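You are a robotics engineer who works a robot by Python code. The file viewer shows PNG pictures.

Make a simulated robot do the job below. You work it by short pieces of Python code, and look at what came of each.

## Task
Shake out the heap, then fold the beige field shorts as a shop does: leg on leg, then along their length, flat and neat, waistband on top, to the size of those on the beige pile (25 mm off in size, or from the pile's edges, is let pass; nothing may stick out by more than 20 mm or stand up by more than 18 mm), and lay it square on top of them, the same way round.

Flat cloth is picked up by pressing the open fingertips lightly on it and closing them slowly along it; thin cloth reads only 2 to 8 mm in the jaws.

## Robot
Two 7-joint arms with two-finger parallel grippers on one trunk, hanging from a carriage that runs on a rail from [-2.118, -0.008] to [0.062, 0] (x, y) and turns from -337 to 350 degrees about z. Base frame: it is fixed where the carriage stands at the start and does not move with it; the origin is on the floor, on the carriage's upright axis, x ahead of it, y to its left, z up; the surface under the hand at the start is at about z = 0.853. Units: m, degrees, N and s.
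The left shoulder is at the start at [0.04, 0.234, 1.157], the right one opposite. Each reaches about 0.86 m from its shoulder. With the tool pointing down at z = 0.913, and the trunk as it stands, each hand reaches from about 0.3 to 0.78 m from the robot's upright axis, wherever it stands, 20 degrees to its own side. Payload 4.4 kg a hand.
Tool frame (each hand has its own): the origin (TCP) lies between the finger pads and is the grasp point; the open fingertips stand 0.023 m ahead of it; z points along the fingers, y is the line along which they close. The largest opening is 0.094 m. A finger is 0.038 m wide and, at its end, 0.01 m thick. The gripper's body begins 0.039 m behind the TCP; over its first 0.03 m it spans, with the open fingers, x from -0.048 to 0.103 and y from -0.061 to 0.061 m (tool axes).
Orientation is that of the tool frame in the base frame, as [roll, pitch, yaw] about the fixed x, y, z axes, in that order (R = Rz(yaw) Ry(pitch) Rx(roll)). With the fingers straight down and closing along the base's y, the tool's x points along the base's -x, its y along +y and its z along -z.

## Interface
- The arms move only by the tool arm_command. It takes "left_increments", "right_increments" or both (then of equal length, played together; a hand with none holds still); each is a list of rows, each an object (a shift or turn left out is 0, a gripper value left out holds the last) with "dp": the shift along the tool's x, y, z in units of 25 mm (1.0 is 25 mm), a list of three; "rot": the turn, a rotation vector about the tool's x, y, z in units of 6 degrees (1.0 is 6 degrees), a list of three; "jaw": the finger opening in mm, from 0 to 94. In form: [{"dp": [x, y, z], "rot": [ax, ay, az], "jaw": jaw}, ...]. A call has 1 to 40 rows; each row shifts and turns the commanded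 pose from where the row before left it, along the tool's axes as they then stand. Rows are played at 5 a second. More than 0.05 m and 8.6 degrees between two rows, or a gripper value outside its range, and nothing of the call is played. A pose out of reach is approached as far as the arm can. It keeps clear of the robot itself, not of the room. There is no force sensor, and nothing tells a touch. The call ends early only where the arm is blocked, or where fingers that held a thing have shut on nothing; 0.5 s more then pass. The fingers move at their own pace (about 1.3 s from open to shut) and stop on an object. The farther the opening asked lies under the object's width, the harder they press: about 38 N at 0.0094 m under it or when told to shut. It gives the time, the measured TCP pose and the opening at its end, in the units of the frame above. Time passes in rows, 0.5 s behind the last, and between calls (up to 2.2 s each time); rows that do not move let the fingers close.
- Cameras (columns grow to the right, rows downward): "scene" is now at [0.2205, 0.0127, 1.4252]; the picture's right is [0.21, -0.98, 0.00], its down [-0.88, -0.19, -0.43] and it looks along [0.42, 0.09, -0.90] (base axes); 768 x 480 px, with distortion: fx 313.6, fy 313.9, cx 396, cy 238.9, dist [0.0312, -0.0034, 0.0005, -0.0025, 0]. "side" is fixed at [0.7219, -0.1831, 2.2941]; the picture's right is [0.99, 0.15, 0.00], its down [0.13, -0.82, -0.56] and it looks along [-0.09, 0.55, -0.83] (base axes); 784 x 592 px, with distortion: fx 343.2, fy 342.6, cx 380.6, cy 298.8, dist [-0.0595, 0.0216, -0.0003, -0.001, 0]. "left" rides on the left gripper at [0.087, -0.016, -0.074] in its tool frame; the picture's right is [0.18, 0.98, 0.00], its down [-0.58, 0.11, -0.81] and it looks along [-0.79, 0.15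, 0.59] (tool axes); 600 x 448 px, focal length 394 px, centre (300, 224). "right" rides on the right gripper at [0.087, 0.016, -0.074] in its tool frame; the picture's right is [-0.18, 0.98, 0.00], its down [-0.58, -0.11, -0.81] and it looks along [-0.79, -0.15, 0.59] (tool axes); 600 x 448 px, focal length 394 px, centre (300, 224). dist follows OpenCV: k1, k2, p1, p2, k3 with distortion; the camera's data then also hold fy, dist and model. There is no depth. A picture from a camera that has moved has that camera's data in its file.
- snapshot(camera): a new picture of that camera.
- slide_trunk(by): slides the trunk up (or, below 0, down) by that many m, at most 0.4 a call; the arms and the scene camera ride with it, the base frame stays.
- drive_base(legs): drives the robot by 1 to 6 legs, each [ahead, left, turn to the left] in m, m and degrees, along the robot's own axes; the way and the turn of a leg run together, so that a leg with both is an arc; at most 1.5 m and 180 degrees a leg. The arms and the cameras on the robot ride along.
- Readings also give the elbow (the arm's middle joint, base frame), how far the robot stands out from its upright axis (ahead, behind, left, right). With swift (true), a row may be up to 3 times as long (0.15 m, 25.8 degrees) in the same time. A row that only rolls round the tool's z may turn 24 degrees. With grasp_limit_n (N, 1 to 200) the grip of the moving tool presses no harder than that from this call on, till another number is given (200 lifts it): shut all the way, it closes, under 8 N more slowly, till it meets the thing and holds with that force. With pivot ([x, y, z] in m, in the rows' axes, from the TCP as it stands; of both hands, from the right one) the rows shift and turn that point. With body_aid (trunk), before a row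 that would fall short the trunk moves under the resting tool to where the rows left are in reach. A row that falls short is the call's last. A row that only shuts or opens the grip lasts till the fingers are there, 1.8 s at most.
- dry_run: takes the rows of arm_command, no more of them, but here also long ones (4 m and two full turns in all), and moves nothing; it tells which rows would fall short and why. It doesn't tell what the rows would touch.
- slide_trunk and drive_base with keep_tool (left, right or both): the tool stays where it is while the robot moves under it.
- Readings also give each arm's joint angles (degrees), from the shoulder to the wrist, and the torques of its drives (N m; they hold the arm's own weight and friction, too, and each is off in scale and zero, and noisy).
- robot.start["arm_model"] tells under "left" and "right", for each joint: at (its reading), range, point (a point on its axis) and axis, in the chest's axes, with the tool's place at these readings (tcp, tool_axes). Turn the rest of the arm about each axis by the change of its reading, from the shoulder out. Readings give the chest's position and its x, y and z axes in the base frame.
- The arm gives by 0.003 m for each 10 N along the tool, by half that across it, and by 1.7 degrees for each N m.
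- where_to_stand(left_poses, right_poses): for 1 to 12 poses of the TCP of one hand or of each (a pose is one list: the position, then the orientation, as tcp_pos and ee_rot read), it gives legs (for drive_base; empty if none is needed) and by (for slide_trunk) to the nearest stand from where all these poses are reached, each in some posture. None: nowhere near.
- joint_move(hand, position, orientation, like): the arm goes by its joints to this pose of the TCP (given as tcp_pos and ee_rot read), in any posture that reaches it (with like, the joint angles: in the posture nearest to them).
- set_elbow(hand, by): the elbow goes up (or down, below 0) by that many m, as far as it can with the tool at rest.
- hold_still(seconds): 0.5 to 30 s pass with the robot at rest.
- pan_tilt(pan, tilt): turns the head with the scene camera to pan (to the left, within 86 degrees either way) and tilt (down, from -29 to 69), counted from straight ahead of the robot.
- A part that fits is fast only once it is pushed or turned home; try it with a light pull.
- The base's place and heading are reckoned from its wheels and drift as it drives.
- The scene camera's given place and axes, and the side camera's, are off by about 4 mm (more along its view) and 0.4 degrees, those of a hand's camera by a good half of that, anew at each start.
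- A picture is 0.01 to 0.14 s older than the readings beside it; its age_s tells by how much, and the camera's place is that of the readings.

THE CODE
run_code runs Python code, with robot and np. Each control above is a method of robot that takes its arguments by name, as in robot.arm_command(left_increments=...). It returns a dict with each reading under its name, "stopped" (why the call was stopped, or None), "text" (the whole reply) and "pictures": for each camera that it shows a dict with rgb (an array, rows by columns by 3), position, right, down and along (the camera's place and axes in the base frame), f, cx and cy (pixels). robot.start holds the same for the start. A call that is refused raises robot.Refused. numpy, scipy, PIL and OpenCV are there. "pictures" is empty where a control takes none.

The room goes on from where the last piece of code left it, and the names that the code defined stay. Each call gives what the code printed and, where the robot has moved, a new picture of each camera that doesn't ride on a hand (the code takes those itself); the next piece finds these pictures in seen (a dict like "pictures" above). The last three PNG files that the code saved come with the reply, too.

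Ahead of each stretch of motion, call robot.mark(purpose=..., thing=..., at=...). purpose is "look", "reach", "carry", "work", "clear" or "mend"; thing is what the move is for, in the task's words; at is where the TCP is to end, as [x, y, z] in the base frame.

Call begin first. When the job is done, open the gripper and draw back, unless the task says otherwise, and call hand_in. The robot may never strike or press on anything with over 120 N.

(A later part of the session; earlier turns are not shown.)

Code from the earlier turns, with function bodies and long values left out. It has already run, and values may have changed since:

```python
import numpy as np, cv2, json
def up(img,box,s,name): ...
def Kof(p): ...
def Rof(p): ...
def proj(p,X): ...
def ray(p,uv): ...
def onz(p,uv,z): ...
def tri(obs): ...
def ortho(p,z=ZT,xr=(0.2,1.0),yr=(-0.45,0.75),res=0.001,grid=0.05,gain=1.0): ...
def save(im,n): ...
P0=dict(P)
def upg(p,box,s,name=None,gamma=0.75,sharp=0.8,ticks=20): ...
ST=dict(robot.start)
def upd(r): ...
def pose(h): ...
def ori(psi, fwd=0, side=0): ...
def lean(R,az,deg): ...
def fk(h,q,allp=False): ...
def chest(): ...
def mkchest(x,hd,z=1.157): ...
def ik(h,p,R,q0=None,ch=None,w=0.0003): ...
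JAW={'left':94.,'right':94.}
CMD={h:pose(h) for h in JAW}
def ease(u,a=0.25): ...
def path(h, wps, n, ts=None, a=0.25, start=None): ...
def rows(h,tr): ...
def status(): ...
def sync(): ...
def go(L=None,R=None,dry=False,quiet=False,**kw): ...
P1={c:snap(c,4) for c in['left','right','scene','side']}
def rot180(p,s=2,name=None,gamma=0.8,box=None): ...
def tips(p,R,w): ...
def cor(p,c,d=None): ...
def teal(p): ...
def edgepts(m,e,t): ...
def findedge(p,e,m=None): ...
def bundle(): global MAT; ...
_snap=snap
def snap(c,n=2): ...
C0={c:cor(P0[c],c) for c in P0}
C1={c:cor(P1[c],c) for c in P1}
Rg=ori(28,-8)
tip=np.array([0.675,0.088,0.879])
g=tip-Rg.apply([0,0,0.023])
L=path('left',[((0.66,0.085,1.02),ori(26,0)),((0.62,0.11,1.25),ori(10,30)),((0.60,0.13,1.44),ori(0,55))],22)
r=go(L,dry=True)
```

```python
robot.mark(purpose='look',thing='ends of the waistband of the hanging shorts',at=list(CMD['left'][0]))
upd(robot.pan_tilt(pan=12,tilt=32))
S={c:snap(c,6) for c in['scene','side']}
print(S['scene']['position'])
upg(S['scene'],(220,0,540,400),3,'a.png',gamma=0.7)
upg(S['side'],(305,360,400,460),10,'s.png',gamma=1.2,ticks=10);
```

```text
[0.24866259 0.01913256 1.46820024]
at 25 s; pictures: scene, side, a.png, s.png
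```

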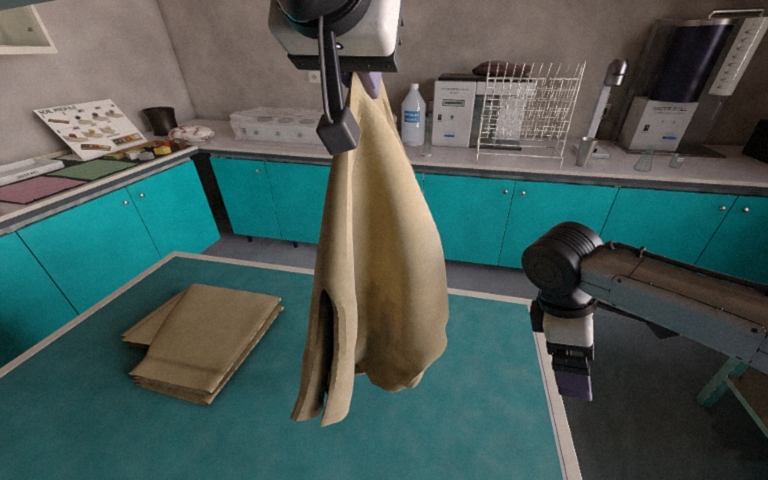

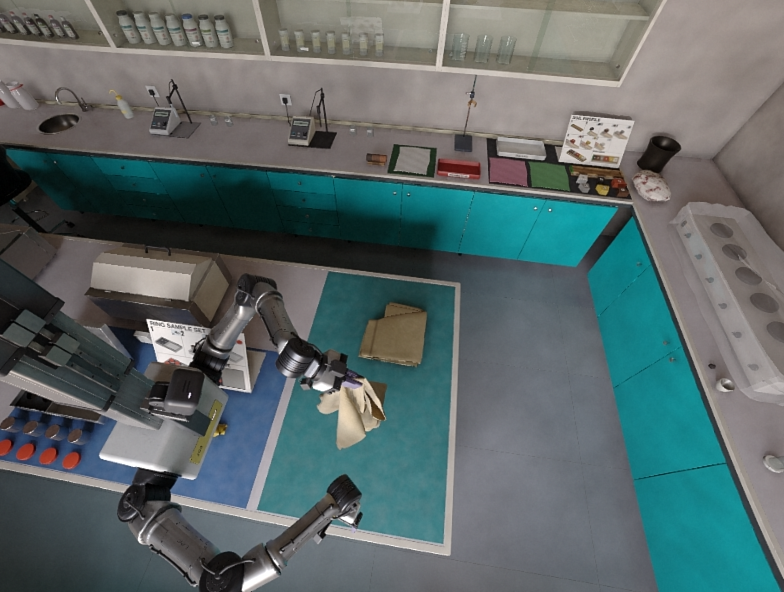

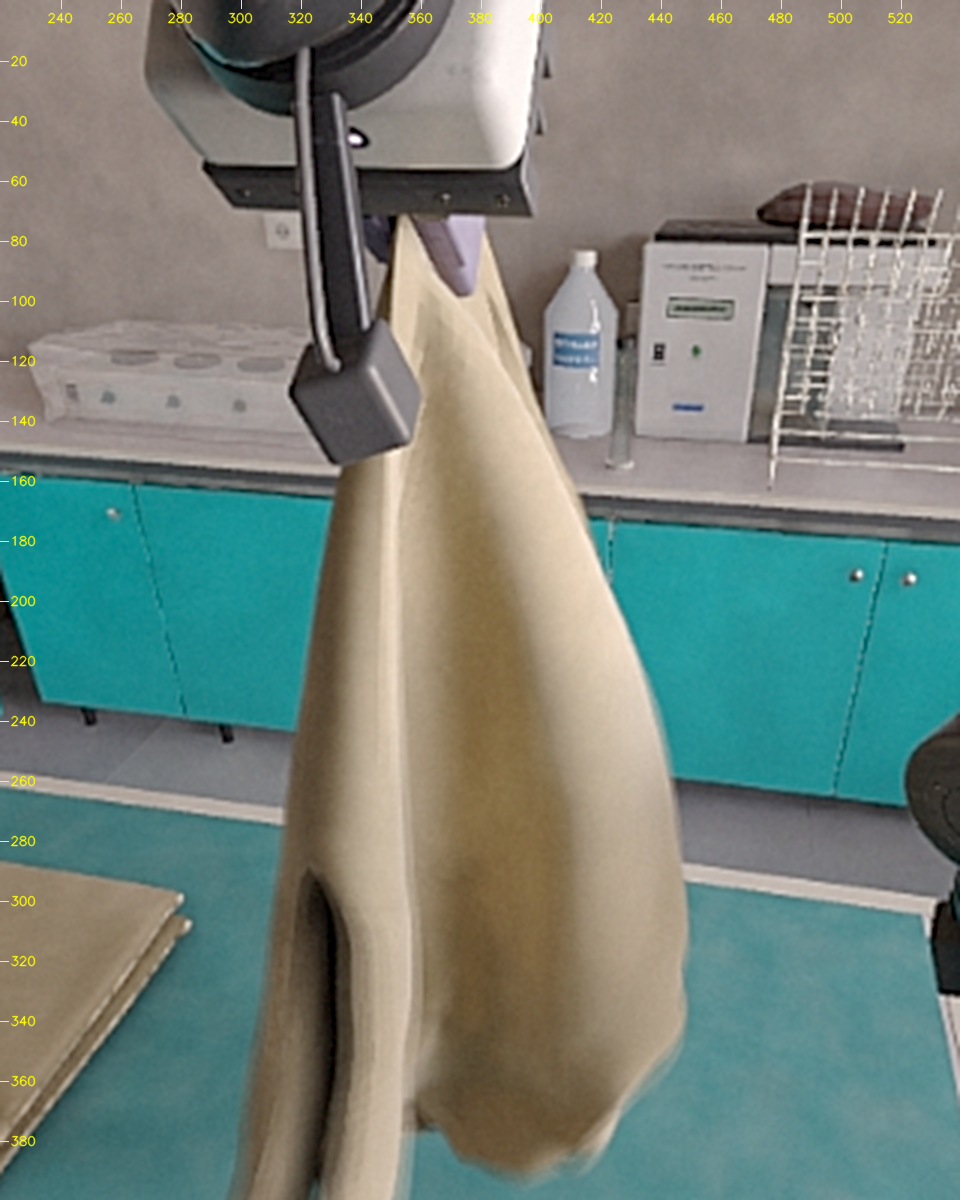

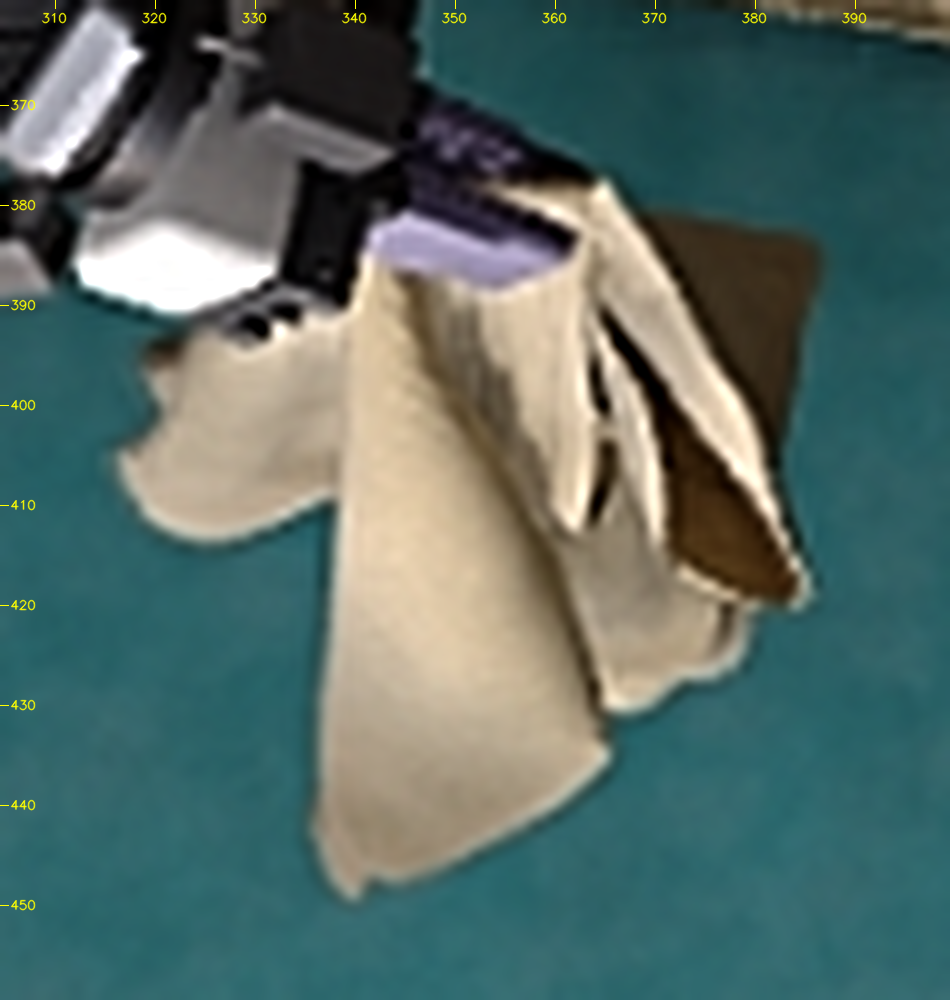

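```python
S={c:snap(c,1) for c in['scene','side']}
for uv in [(385,419),(362,412),(365,378),(365,435),(339,449)]:
    print(uv)
    for z in (1.44,1.35,1.30,1.25,1.2,1.1):
        X=onz(S['side'],[uv],z)[0]; print('   ',np.round(X,3),'d',np.round(np.linalg.norm(X-CMD['left'][0]),3),'scene',np.round(proj(S['scene'],X)[0],1))
print(ST['time_s'],robot.snapshot(camera='side').keys())
```

```text
(385, 419)
    [0.7   0.042 1.44 ] d 0.133 scene [454.   65.9]
    [0.698 0.066 1.35 ] d 0.148 scene [430.6 139.5]
    [0.697 0.079 1.3  ] d 0.178 scene [419.9 173.2]
    [0.695 0.092 1.25 ] d 0.216 scene [410.4 203.1]
    [0.694 0.105 1.2  ] d 0.259 scene [401.8 229.7]
    [0.692 0.131 1.1  ] d 0.352 scene [387.3 275.3]
(362, 412)
    [0.642 0.05  1.44 ] d 0.09 scene [443.4  69.6]
    [0.633 0.075 1.35 ] d 0.111 scene [417.2 152.7]
    [0.629 0.088 1.3  ] d 0.149 scene [405.3 190.7]
    [0.624 0.102 1.25 ] d 0.194 scene [394.6 224.2]
    [0.619 0.116 1.2  ] d 0.241 scene [385.2 254.1]
    [0.61  0.143 1.1  ] d 0.34 scene [368.9 305.2]
(365, 378)
    [0.633 0.138 1.44 ] d 0.034 scene [363.9  68.8]
    [0.624 0.172 1.35 ] d 0.102 scene [340.4 149.9]
    [0.619 0.191 1.3  ] d 0.154 scene [329.6 187.1]
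    [0.614 0.21  1.25 ] d 0.206 scene [319.9 219.9]
    [0.608 0.228 1.2  ] d 0.26 scene [311.2 249.2]
    [0.598 0.266 1.1  ] d 0.366 scene [296.1 299.4]
(365, 435)
    [ 0.659 -0.002  1.44 ] d 0.145 scene [492.7  68.9]
    [0.652 0.016 1.35 ] d 0.154 scene [465.4 151.2]
    [0.648 0.027 1.3  ] d 0.18 scene [452.9 188.7]
    [0.645 0.037 1.25 ] d 0.216 scene [442.  221.8]
    [0.641 0.048 1.2  ] d 0.257 scene [432.2 251.3]
    [0.634 0.069 1.1  ] d 0.347 scene [415.6 301.8]
(339, 449)
    [ 0.605 -0.043  1.44 ] d 0.173 scene [539.9  73.8]
    [ 0.592 -0.028  1.35 ] d 0.182 scene [506.3 170. ]
    [ 0.585 -0.02   1.3  ] d 0.206 scene [491.2 213.5]
    [ 0.578 -0.012  1.25 ] d 0.238 scene [478.  251.9]
    [ 0.572 -0.004  1.2  ] d 0.276 scene [466.3 286. ]
    [0.558 0.012 1.1  ] d 0.362 scene [446.4 344.3]
21.6 dict_keys(['stopped', 'text', 'taken', 'pictures'])
at 25 s; pictures: none, as the robot has not moved
```

```python
L=path('left',[((0.59,0.15,1.45),ori(-58,55))],16)
R=path('right',[((0.59,-0.10,1.31),ori(88,45),60)],16)
r=go(L,R,dry=True); print(ik('left',L[-1][0],L[-1][1])); print(ik('right',R[-1][0],R[-1][1]))
if 'every row' in r['text']:
    robot.mark(purpose='reach',thing='first end of the waistband',at=[0.59,-0.10,1.31])
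    go(L,R)
def look(cs=('scene','side','left','right'),n=1): return {c:snap(c,n) for c in cs}
S=look()
```

```text
left 16 rows; max step mm 2.0 deg 4.8
right 16 rows; max step mm 20.1 deg 5.5
every row is in reach
(array([129.63974537,  33.97269898, -91.6116202 ,  67.81511492,
       130.59841328, -67.71519826, -16.42139239]), np.float64(7.905102064429731e-08), np.float64(0.0))
(array([105.92817666,  29.21307846, -70.87466119,  70.47870944,
       124.12909752, -84.35553077, -36.50211872]), np.float64(2.1707456797559118e-07), np.float64(0.0))
left [0.5901 0.1496 1.45  ] err [ 0.1 -0.4  0. ] mm 0.4 deg; grip 0.0057 q [127.2, 34.0, -86.8, 68.0, 126.4, -69.5, -14.6] tq [22.54, -1.88, 7.35, -1.99, 0.38, 0.86, 0.16] elbow [0.3, 0.418, 1.357]
right [ 0.5897 -0.1003  1.3099] err [-0.3 -0.3 -0.1] mm 0.1 deg; grip 0.0601 q [109.3, 30.2, -77.3, 70.7, 128.8, -81.5, -38.4] tq [19.41, -1.82, 7.69, 0.1, 0.31, 0.57, -0.14] elbow [0.358, -0.396, 1.276]
t 28.8 chest [-0.0001, 0.0, 1.1575] [0.0013, 0.0039, 0.1] stopped None
at 31 s; pictures: scene, side
```

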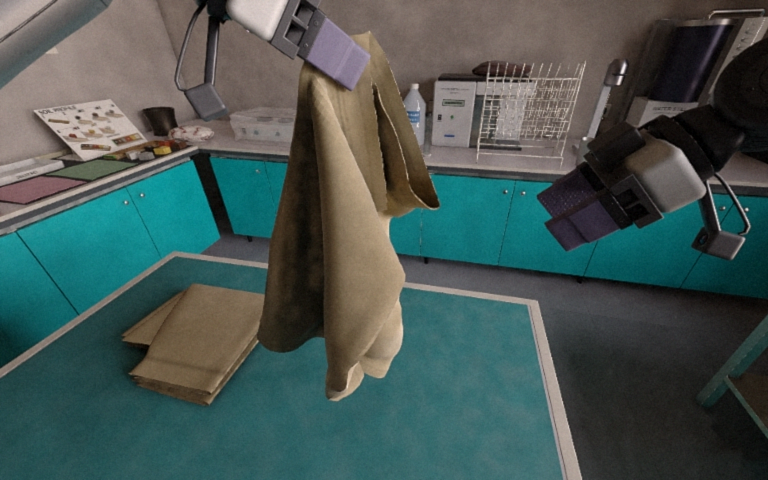

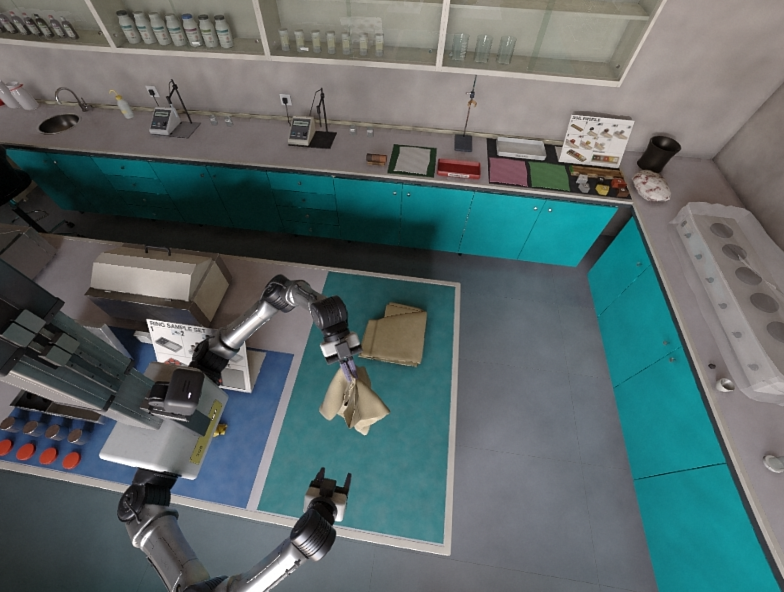

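```python
S=look(n=2)
upg(S['right'],(0,0,600,300),2,'r.png',gamma=0.9,sharp=0.4,ticks=50)
upg(S['scene'],(240,30,560,400),3,'a.png',gamma=0.7)
upg(S['side'],(290,360,400,490),8,'s.png',gamma=1.2,ticks=10);
```

```text
at 31 s; pictures: r.png, a.png, s.png
```

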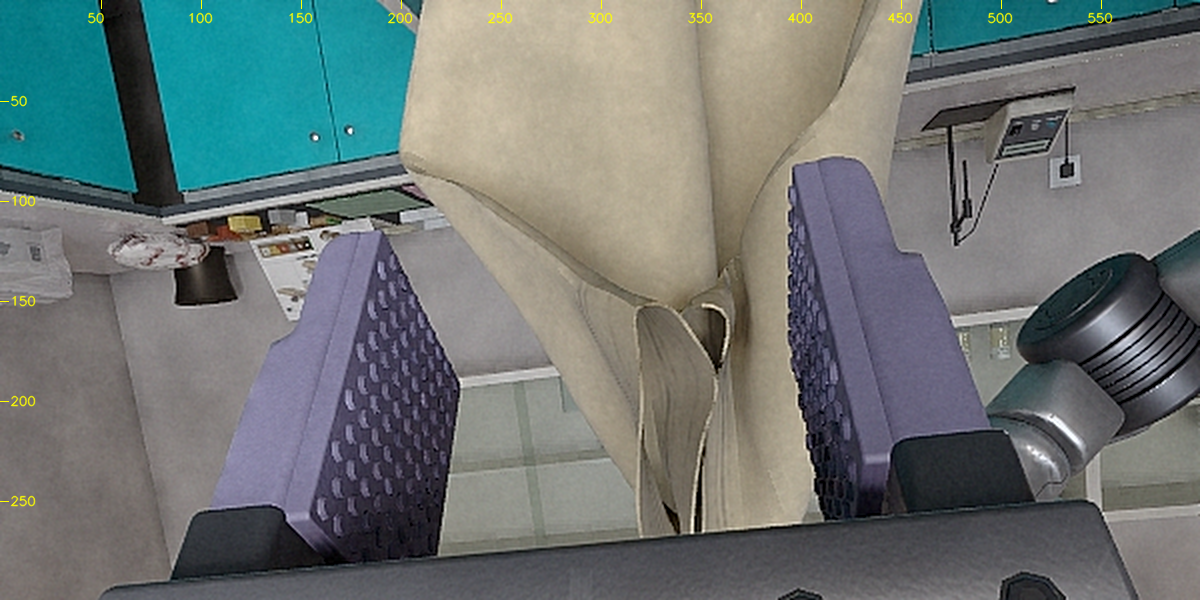

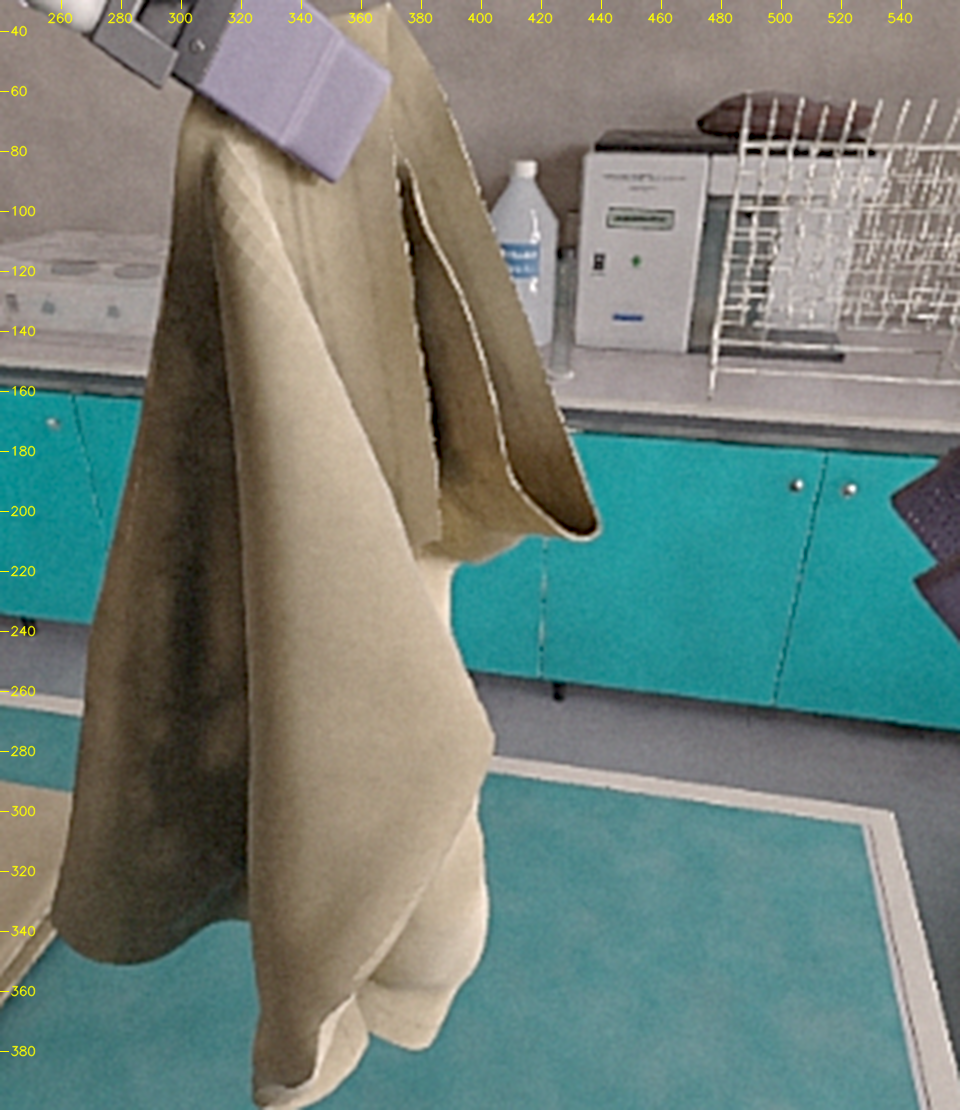

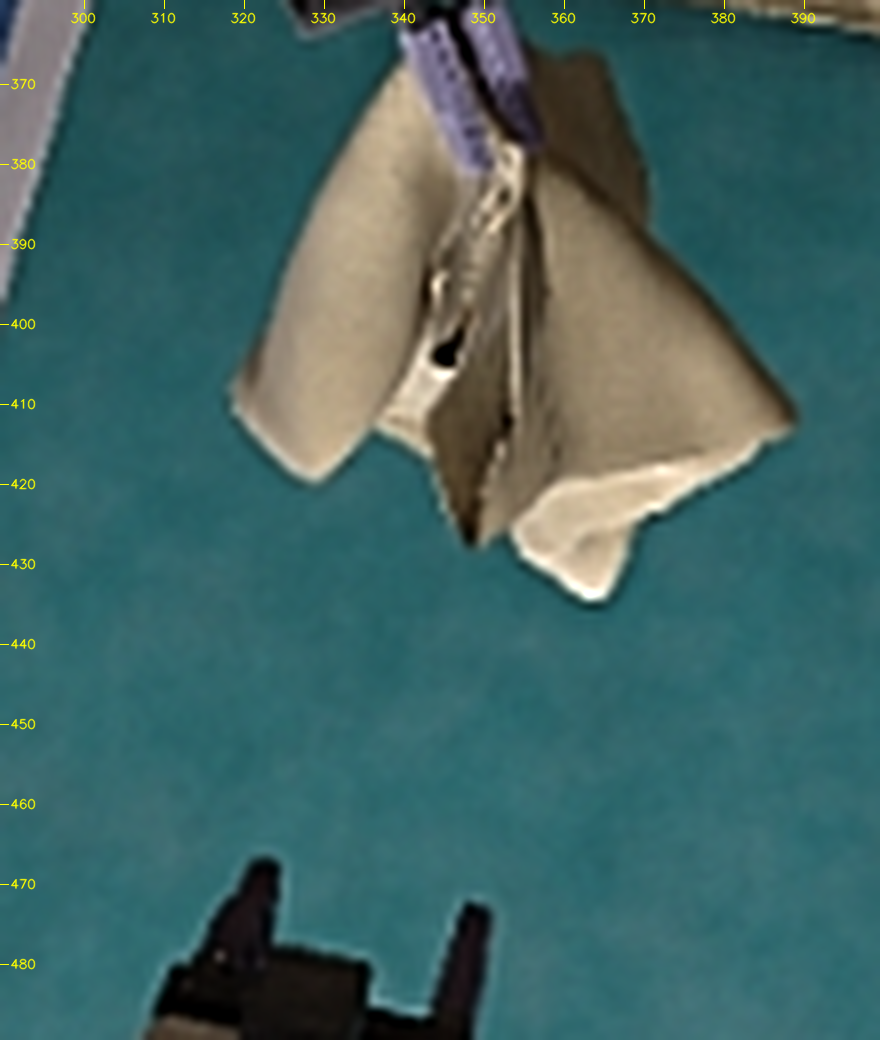

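```python
upg(S['right'],(270,110,400,275),6,'r.png',gamma=0.9,sharp=0.4,ticks=10)
print('end',tri([(S['right'],(322,153)),(S['scene'],(438,207)),(S['side'],(348.5,427.5))]))
print('end',tri([(S['right'],(322,153)),(S['scene'],(438,207))]))
print('inner bulge',tri([(S['right'],(358,187)),(S['scene'],(409,184)),(S['side'],(343.5,412))]))
print('top',tri([(S['scene'],(369,31)),(S['side'],(354,378))]))
print('other end',tri([(S['right'],(358,151)),(S['scene'],(386,208))]))
print('outer edge',tri([(S['right'],(319,240)),(S['scene'],(414,130))]))
print('hip',tri([(S['right'],(202,76)),(S['side'],(389,413))]))
```

```text
end (array([0.59845442, 0.04133068, 1.29460799]), [array([-0.6,  1.5]), array([0.2, 0.9]), array([ 0. , -0.2])])
end (array([0.59845444, 0.04172786, 1.29464941]), [array([-0.5,  1.6]), array([-0.1,  0.8])])
inner bulge (array([0.58019204, 0.07479485, 1.32478725]), [array([-1.4,  6.5]), array([0.4, 4.6]), array([ 0.2, -0.4])])
top (array([0.60941179, 0.12246306, 1.4741288 ]), [array([1.1, 0.5]), array([-0. , -0.5])])
other end (array([0.57756532, 0.10250558, 1.29606683]), [array([-0.9,  2.5]), array([-0.1,  1.7])])
outer edge (array([0.61602906, 0.08011365, 1.36927973]), [array([-2.6, 15.5]), array([-3. , 10.7])])
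hip (array([0.70302767, 0.122402  , 1.21288749]), [array([-1.3, -0.1]), array([-0.3, -0.2])])
at 31 s; pictures: r.png
```

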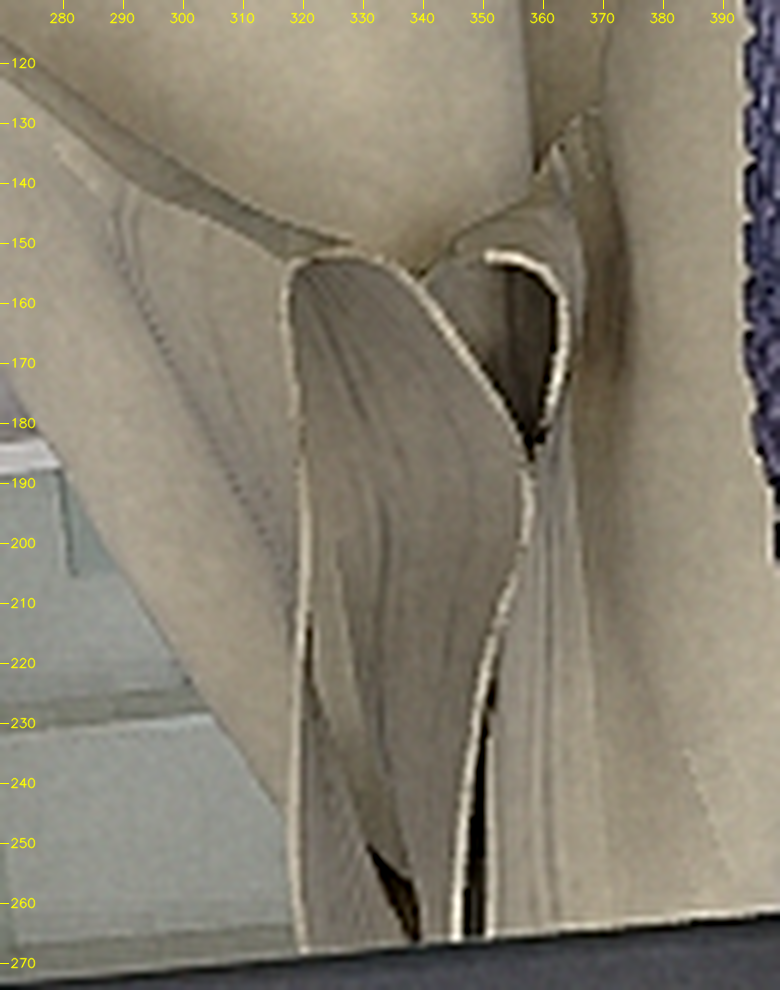

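```python
Rg=ori(74,66); g=np.array([0.596,0.058,1.307]); zt=Rg.apply([0,0,1])
R=path('right',[(g-0.065*zt,ori(76,63),60),(g,Rg,60)],12)
r=go(None,R,dry=True); print(ik('right',g,Rg))
if 'every row' in r['text']:
    robot.mark(purpose='reach',thing='first end of the waistband',at=list(g))
    go(None,R)
    a=snap('right',1); a2=snap('scene',1)
    upg(a,(100,0,550,300),2,'r.png',gamma=0.9,sharp=0.4,ticks=50)
    upg(a2,(320,100,540,280),4,'a.png',gamma=0.7);
```

```text
right 12 rows; max step mm 20.4 deg 3.6
every row is in reach
(array([103.45725897,  20.55196425, -74.98449389,  79.69674442,
       113.90817362, -46.70153084, -14.60848738]), np.float64(8.260876390008115e-08), np.float64(0.0))
left [0.5901 0.1497 1.4499] err [ 0.1 -0.3 -0.1] mm 0.3 deg; grip 0.0057 q [127.1, 34.0, -86.8, 68.1, 126.4, -69.5, -14.6] tq [22.64, -3.2, 7.21, -2.13, 0.41, 1.04, 0.16] elbow [0.3, 0.418, 1.357]
right [0.5957 0.0575 1.3061] err [-0.3 -0.5 -0.9] mm 0.4 deg; grip 0.0601 q [105.8, 21.1, -78.9, 79.6, 118.2, -44.7, -16.8] tq [20.42, -1.45, 8.4, -0.62, 0.04, 0.85, -0.14] elbow [0.385, -0.34, 1.261]
t 33.9 chest [-0.0002, 0.0, 1.1576] [0.0013, 0.0039, 0.1] stopped None
at 34 s; pictures: scene, side, r.png, a.png
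```

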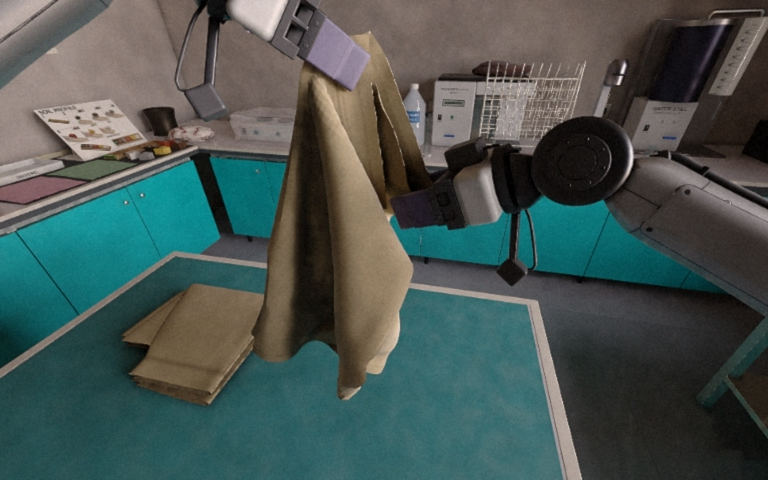

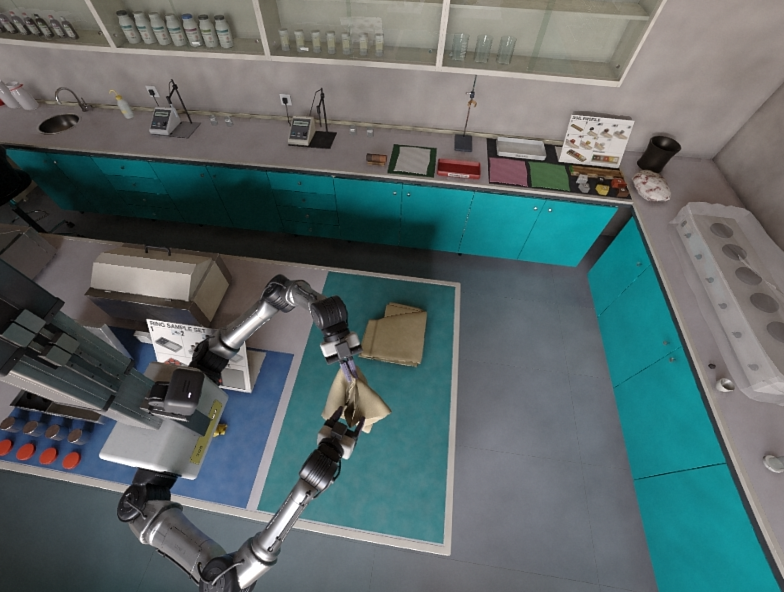

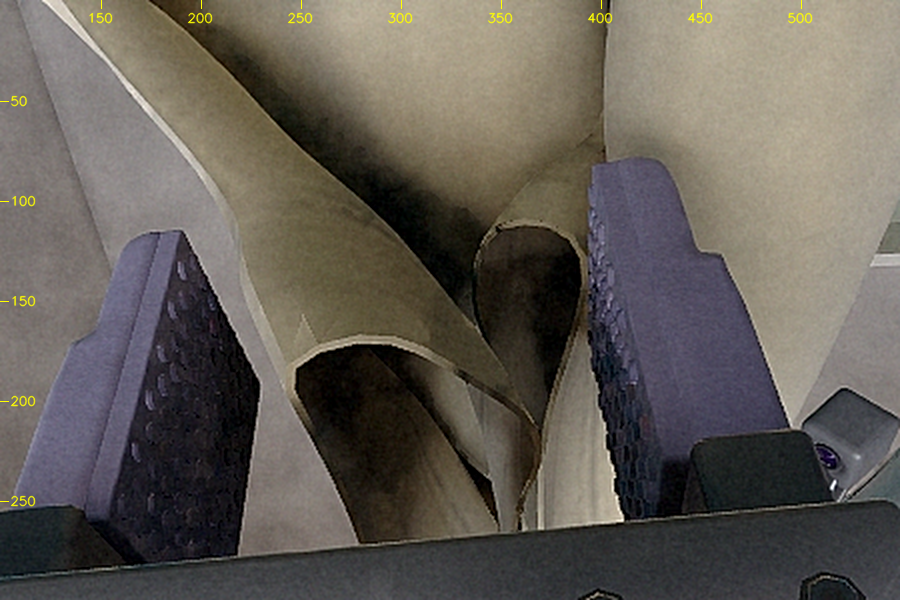

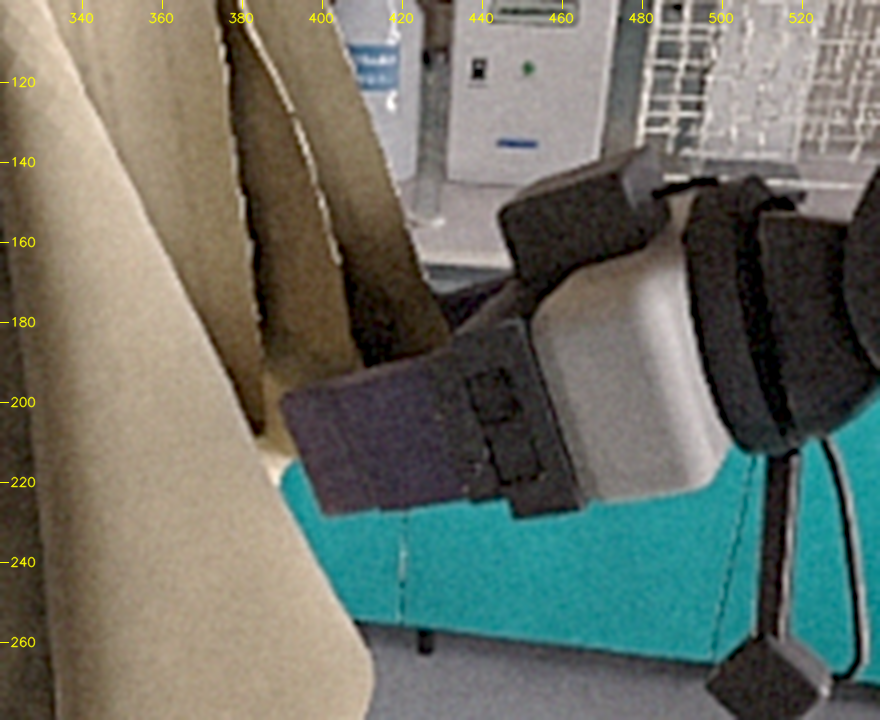

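```python
go(None,path('right',[(None,None,0)],5,a=0))
print('grip',ST['right_grip_width'])
a=snap('right',1); upg(a,(100,0,550,300),2,'r.png',gamma=0.9,sharp=0.4,ticks=50)
if ST['right_grip_width']>0.0012:
    robot.mark(purpose='work',thing='lift the shorts by the waistband to shake them out',at=list(CMD['right'][0]+[0,0,0.15]))
    r=upd(robot.slide_trunk(by=0.15)); sync(); status()
```

```text
left [0.5901 0.1495 1.4499] err [ 0.1 -0.5 -0.1] mm 0.3 deg; grip 0.0057 q [127.1, 34.0, -86.8, 68.1, 126.4, -69.5, -14.6] tq [22.69, -2.18, 7.1, -2.01, 0.42, 0.96, 0.12] elbow [0.3, 0.418, 1.357]
right [0.5959 0.0578 1.3066] err [-0.1 -0.2 -0.4] mm 0.2 deg; grip 0.0081 q [105.9, 21.1, -79.0, 79.7, 117.8, -44.6, -16.1] tq [19.8, -1.21, 8.41, -1.23, 0.1, 0.76, -0.16] elbow [0.385, -0.34, 1.262]
t 46.0 chest [-0.0002, 0.0, 1.1576] [0.0013, 0.0039, 0.1] stopped None
grip 0.0081
left [0.59   0.1494 1.5989] err [0. 0. 0.] mm 0.0 deg; grip 0.0057 q [127.2, 34.0, -87.0, 68.1, 126.5, -69.4, -14.6] tq [23.02, -3.19, 7.42, -2.62, 0.43, 0.89, 0.12] elbow [0.3, 0.418, 1.507]
right [0.5962 0.058  1.4559] err [0. 0. 0.] mm 0.0 deg; grip 0.0081 q [106.1, 21.0, -79.4, 79.5, 118.3, -44.3, -16.4] tq [20.13, -1.42, 8.65, -1.3, 0.21, 0.69, -0.16] elbow [0.385, -0.34, 1.413]
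t 49.1 chest [-0.0003, -0.0001, 1.307] [0.0013, 0.0039, 0.1] stopped None
at 49 s; pictures: scene, side, r.png
```

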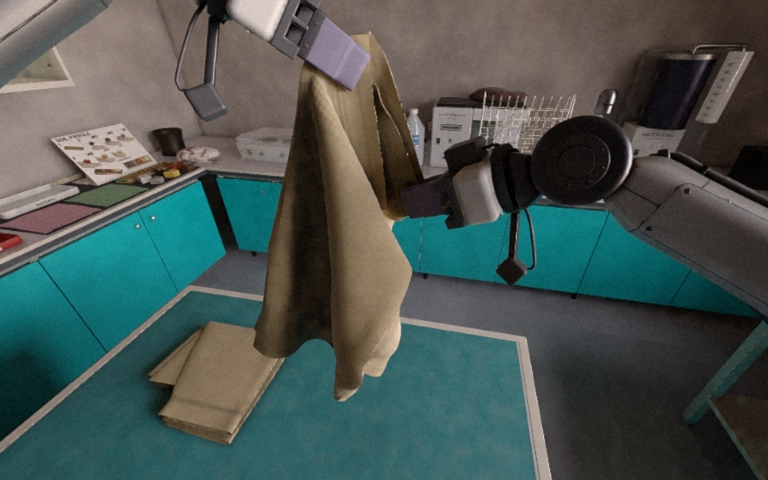

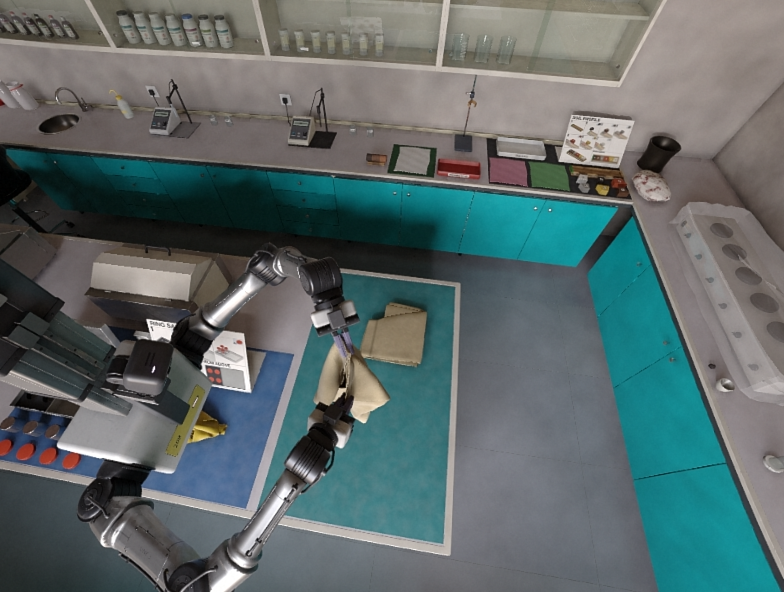

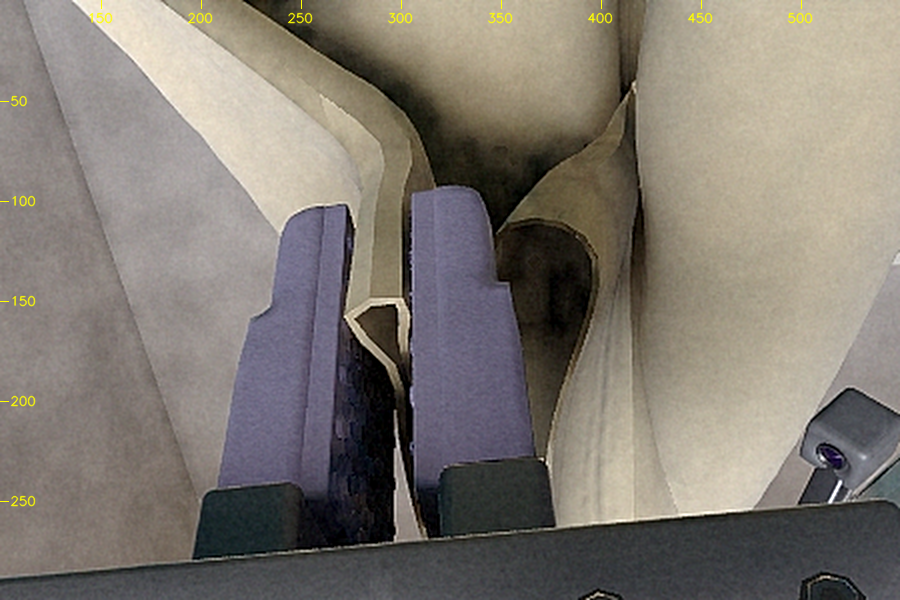

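```python
L=path('left',[((0.59,0.17,1.54),ori(-65,50))],8)
R=path('right',[((0.59,0.025,1.55),ori(86,32))],8)
L+=path('left',[(None,None,60)],4,a=0,start=L[-1]); R+=[R[-1]]*4
L+=path('left',[((0.57,0.26,1.52),ori(-72,50)),((0.56,0.35,1.38),ori(-84,45)),((0.56,0.35,1.24),ori(-88,45))],14,start=L[-1]); R+=[R[-1]]*14
r=go(L,R,dry=True); print(ik('left',L[-1][0],L[-1][1])); print(ik('right',R[-1][0],R[-1][1]))
```

```text
left 26 rows; max step mm 43.5 deg 3.0
right 26 rows; max step mm 16.7 deg 6.0
every row is in reach
(array([ 97.83053183,  62.01286167, -93.76928426,  82.78810785,
       135.29595233, -76.7667992 , -70.99864184]), np.float64(1.1903912078886803e-07), np.float64(0.0))
(array([122.59506153,   1.4891634 , -81.81350818,  35.11864402,
       126.1947775 , -97.15708427, -38.49543882]), np.float64(1.8014242241656307e-06), np.float64(0.0))
at 51 s; pictures: scene, side
```

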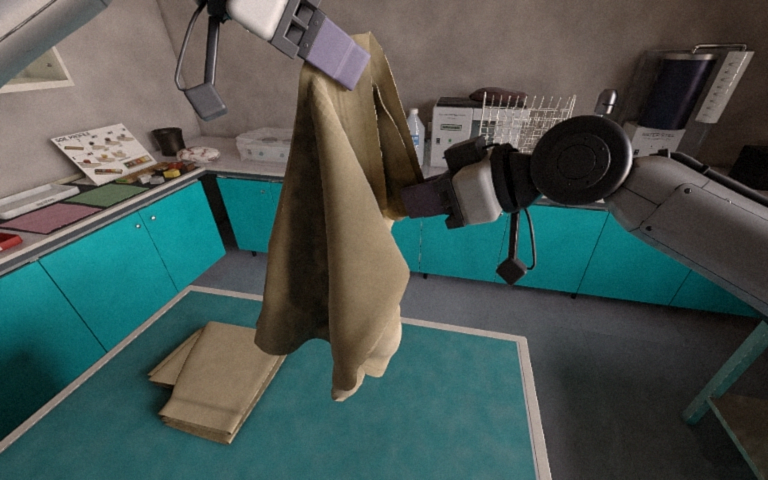

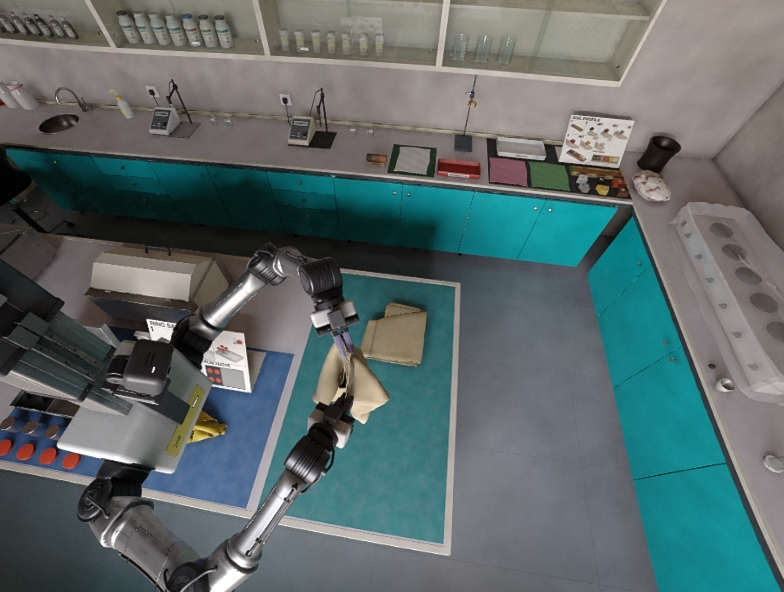

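```python
L=path('left',[((0.565,0.17,1.535),ori(-65,50))],8)
R=path('right',[((0.565,0.025,1.545),ori(86,32))],8)
L+=path('left',[(None,None,60)],4,a=0,start=L[-1]); R+=[R[-1]]*4
L+=path('left',[((0.555,0.25,1.51),ori(-72,50)),((0.55,0.31,1.38),ori(-84,45)),((0.55,0.30,1.24),ori(-88,45))],14,start=L[-1]); R+=[R[-1]]*14
robot.mark(purpose='reach',thing='second end of the waistband',at=[0.55,0.30,1.24])
go(L,R)
S=look()
```

```text
left [0.5654 0.17   1.5364] err [  15.4 -130.   296.4] mm 23.3 deg; grip 0.0127 q [123.1, 41.1, -86.6, 78.9, 128.8, -71.4, -19.4] tq [20.34, -2.83, 6.74, -1.83, 0.39, 0.52, 0.08] elbow [0.293, 0.4571, 1.474]
right [0.5643 0.025  1.5452] err [-0.7  0.   0.2] mm 0.2 deg; grip 0.0025 q [122.4, 7.4, -81.3, 49.1, 127.0, -92.9, -31.6] tq [18.62, 1.24, 6.39, -1.32, 0.19, 0.52, -0.14] elbow [0.354, -0.252, 1.512]
t 53.6 chest [-0.0001, -0.0, 1.3071] [0.0013, 0.0039, 0.1] stopped stopped in row 10 (right hand): the held thing left the tool; the commanded pose is now the measured one
time_s: 53.6
left_tcp_pos: [0.5654, 0.17, 1.5364]
left_ee_rot: [-179.8, 50.1, 114.9]
left_grip_width: 0.0127
left_joint angles: [123.1, 41.1, -86.6, 78.9, 128.8, -71.4, -19.4]
left_joint torques: [20.34, -2.83, 6.74, -1.83, 0.39, 0.52, 0.08]
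left_elbow: [0.293, 0.4571, 1.474]
right_tcp_pos: [0.5643, 0.025, 1.5452]
right_ee_rot: [-179.9, 32.1, -93.8]
right_grip_width: 0.0025
right_joint angles: [122.4, 7.4, -81.3, 49.1, 127.0, -92.9, -31.6]
right_joint torques: [18.62, 1.24, 6.39, -1.32, 0.19, 0.52, -0.14]
right_elbow: [0.354, -0.252, 1.512]
left joints allow a turn about the tool's z of: [160.0, -210.0]
right joints allow a turn about the tool's z of: [210.0, -140.0]
trunk travel left (down, up): [-0.444, 0.326]
robot x, y, heading: [0.0013, 0.0039, 0.1]
stands out: [0.61, 0.09, 0.53, 0.33]
chest position: [-0.0001, -0.0, 1.3071]
chest axes: [[1.0, 0.0, -0.0001], [0.0, 1.0, 0.0], [0.0001, 0.0, 1.0]]
head pan, tilt: [11.9, 32.0]
stopped in row 10 (right hand): the held thing left the tool; the commanded pose is now the measured one
at 56 s; pictures: scene, side
```

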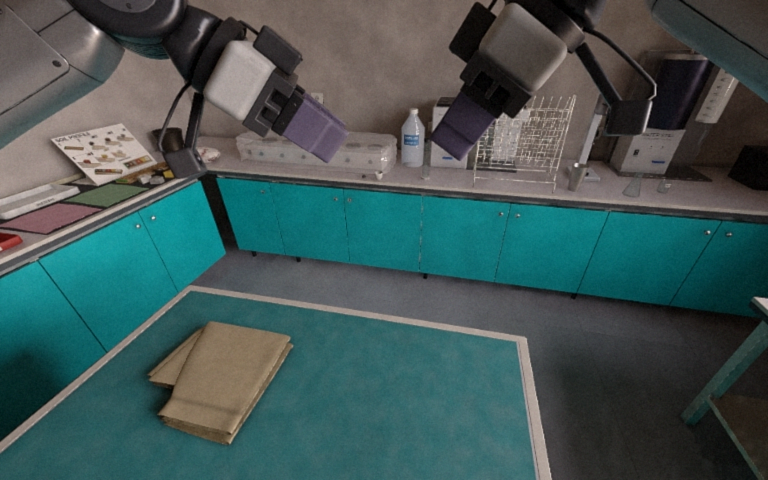

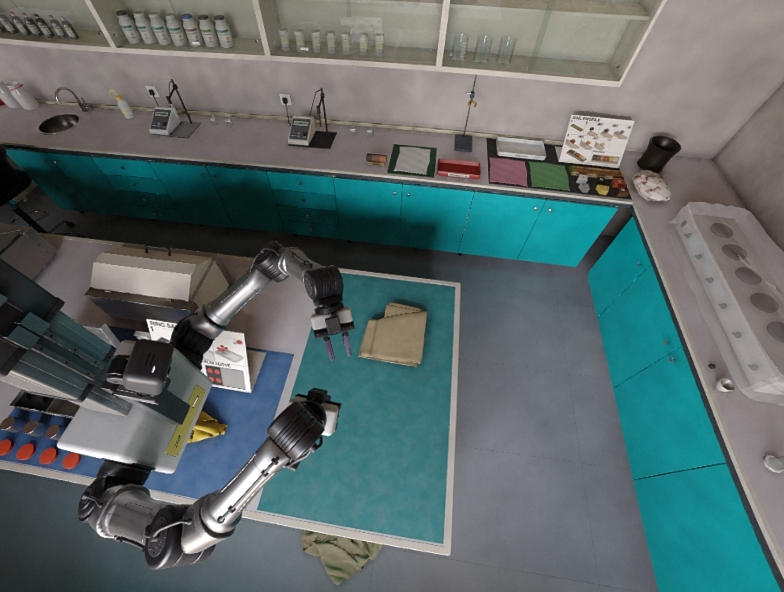

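```python
S=look(n=1)
upg(S['left'],(0,0,600,300),2,'l.png',gamma=0.9,sharp=0.4,ticks=50)
upg(S['scene'],(240,60,560,460),2.5,'a.png',gamma=0.7)
upg(S['side'],(280,350,400,470),8,'s.png',gamma=1.2,ticks=10);
```

```text
at 56 s; pictures: l.png, a.png, s.png
```

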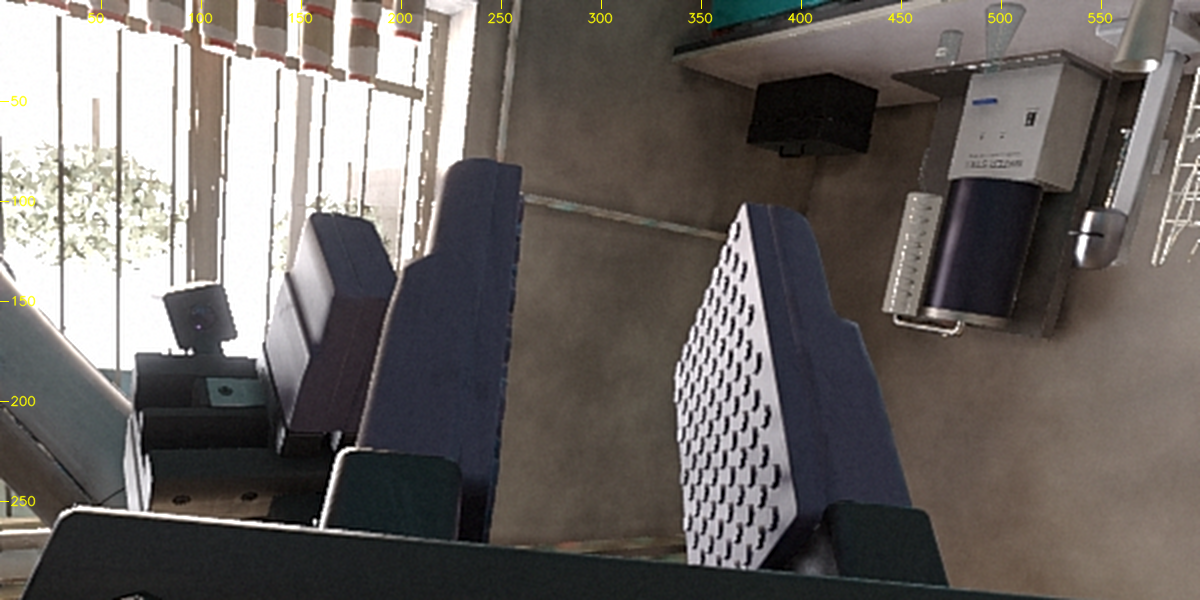

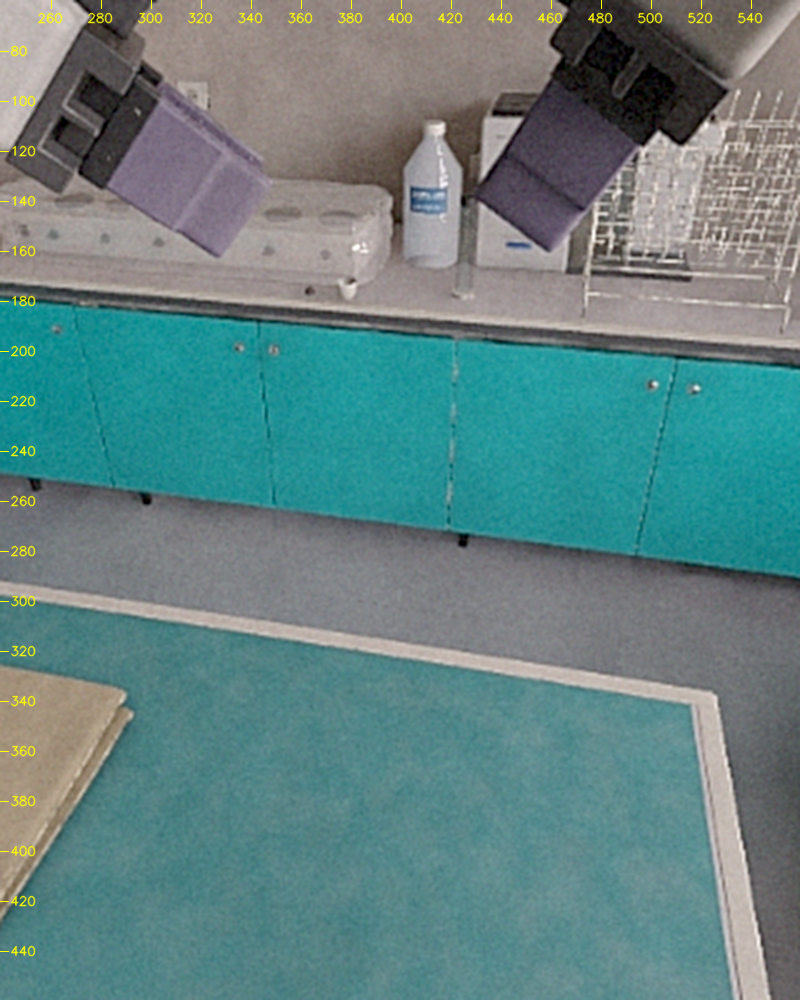

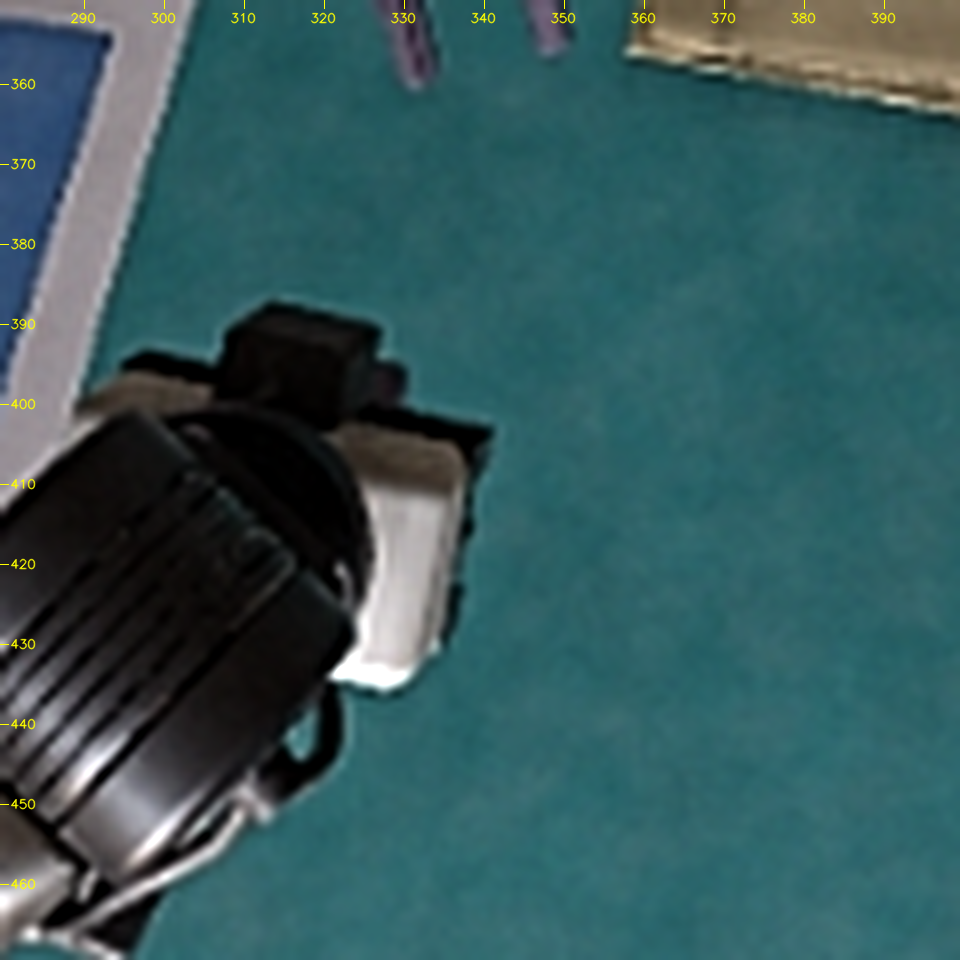

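```python
JAW['left']=60.; JAW['right']=0.
S=look(('side',),n=8)
upg(S['side'],(270,500,420,592),8,'s.png',gamma=0.8,ticks=10)
for z in (0,0.05,0.2,0.4,0.6): print(z,np.round(onz(S['side'],[(303,533),(382,547),(337,586),(340,555)],z),3).tolist())
robot.mark(purpose='mend',thing='look for the fallen shorts',at=list(CMD['right'][0]))
upd(robot.pan_tilt(pan=-50,tilt=69)); status()
```

```text
0 [[0.304, -0.281, 0.0], [0.751, -0.277, 0.0], [0.544, -0.483, 0.0], [0.531, -0.348, 0.0]]
0.05 [[0.313, -0.279, 0.05], [0.751, -0.275, 0.05], [0.548, -0.476, 0.05], [0.535, -0.345, 0.05]]
0.2 [[0.34, -0.273, 0.2], [0.749, -0.268, 0.2], [0.56, -0.456, 0.2], [0.547, -0.334, 0.2]]
0.4 [[0.377, -0.264, 0.4], [0.746, -0.26, 0.4], [0.575, -0.43, 0.4], [0.564, -0.319, 0.4]]
0.6 [[0.413, -0.255, 0.6], [0.744, -0.252, 0.6], [0.591, -0.404, 0.6], [0.581, -0.304, 0.6]]
left [0.5655 0.1699 1.5364] err [ 0.1 -0.1  0. ] mm 0.1 deg; grip 0.0297 q [123.1, 41.1, -86.6, 78.9, 128.8, -71.4, -19.4] tq [20.85, -3.22, 7.31, -1.82, 0.32, 0.61, 0.26] elbow [0.293, 0.4571, 1.474]
right [0.5644 0.0249 1.5451] err [ 0.1 -0.1 -0.1] mm 0.0 deg; grip 0.0 q [122.4, 7.4, -81.3, 49.1, 127.0, -92.9, -31.6] tq [19.11, 0.79, 6.15, -1.36, 0.15, 0.5, -0.15] elbow [0.354, -0.252, 1.512]
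t 57.6 chest [-0.0, -0.0, 1.3071] [0.0013, 0.0039, 0.1] stopped None
at 58 s; pictures: scene, side, s.png
```

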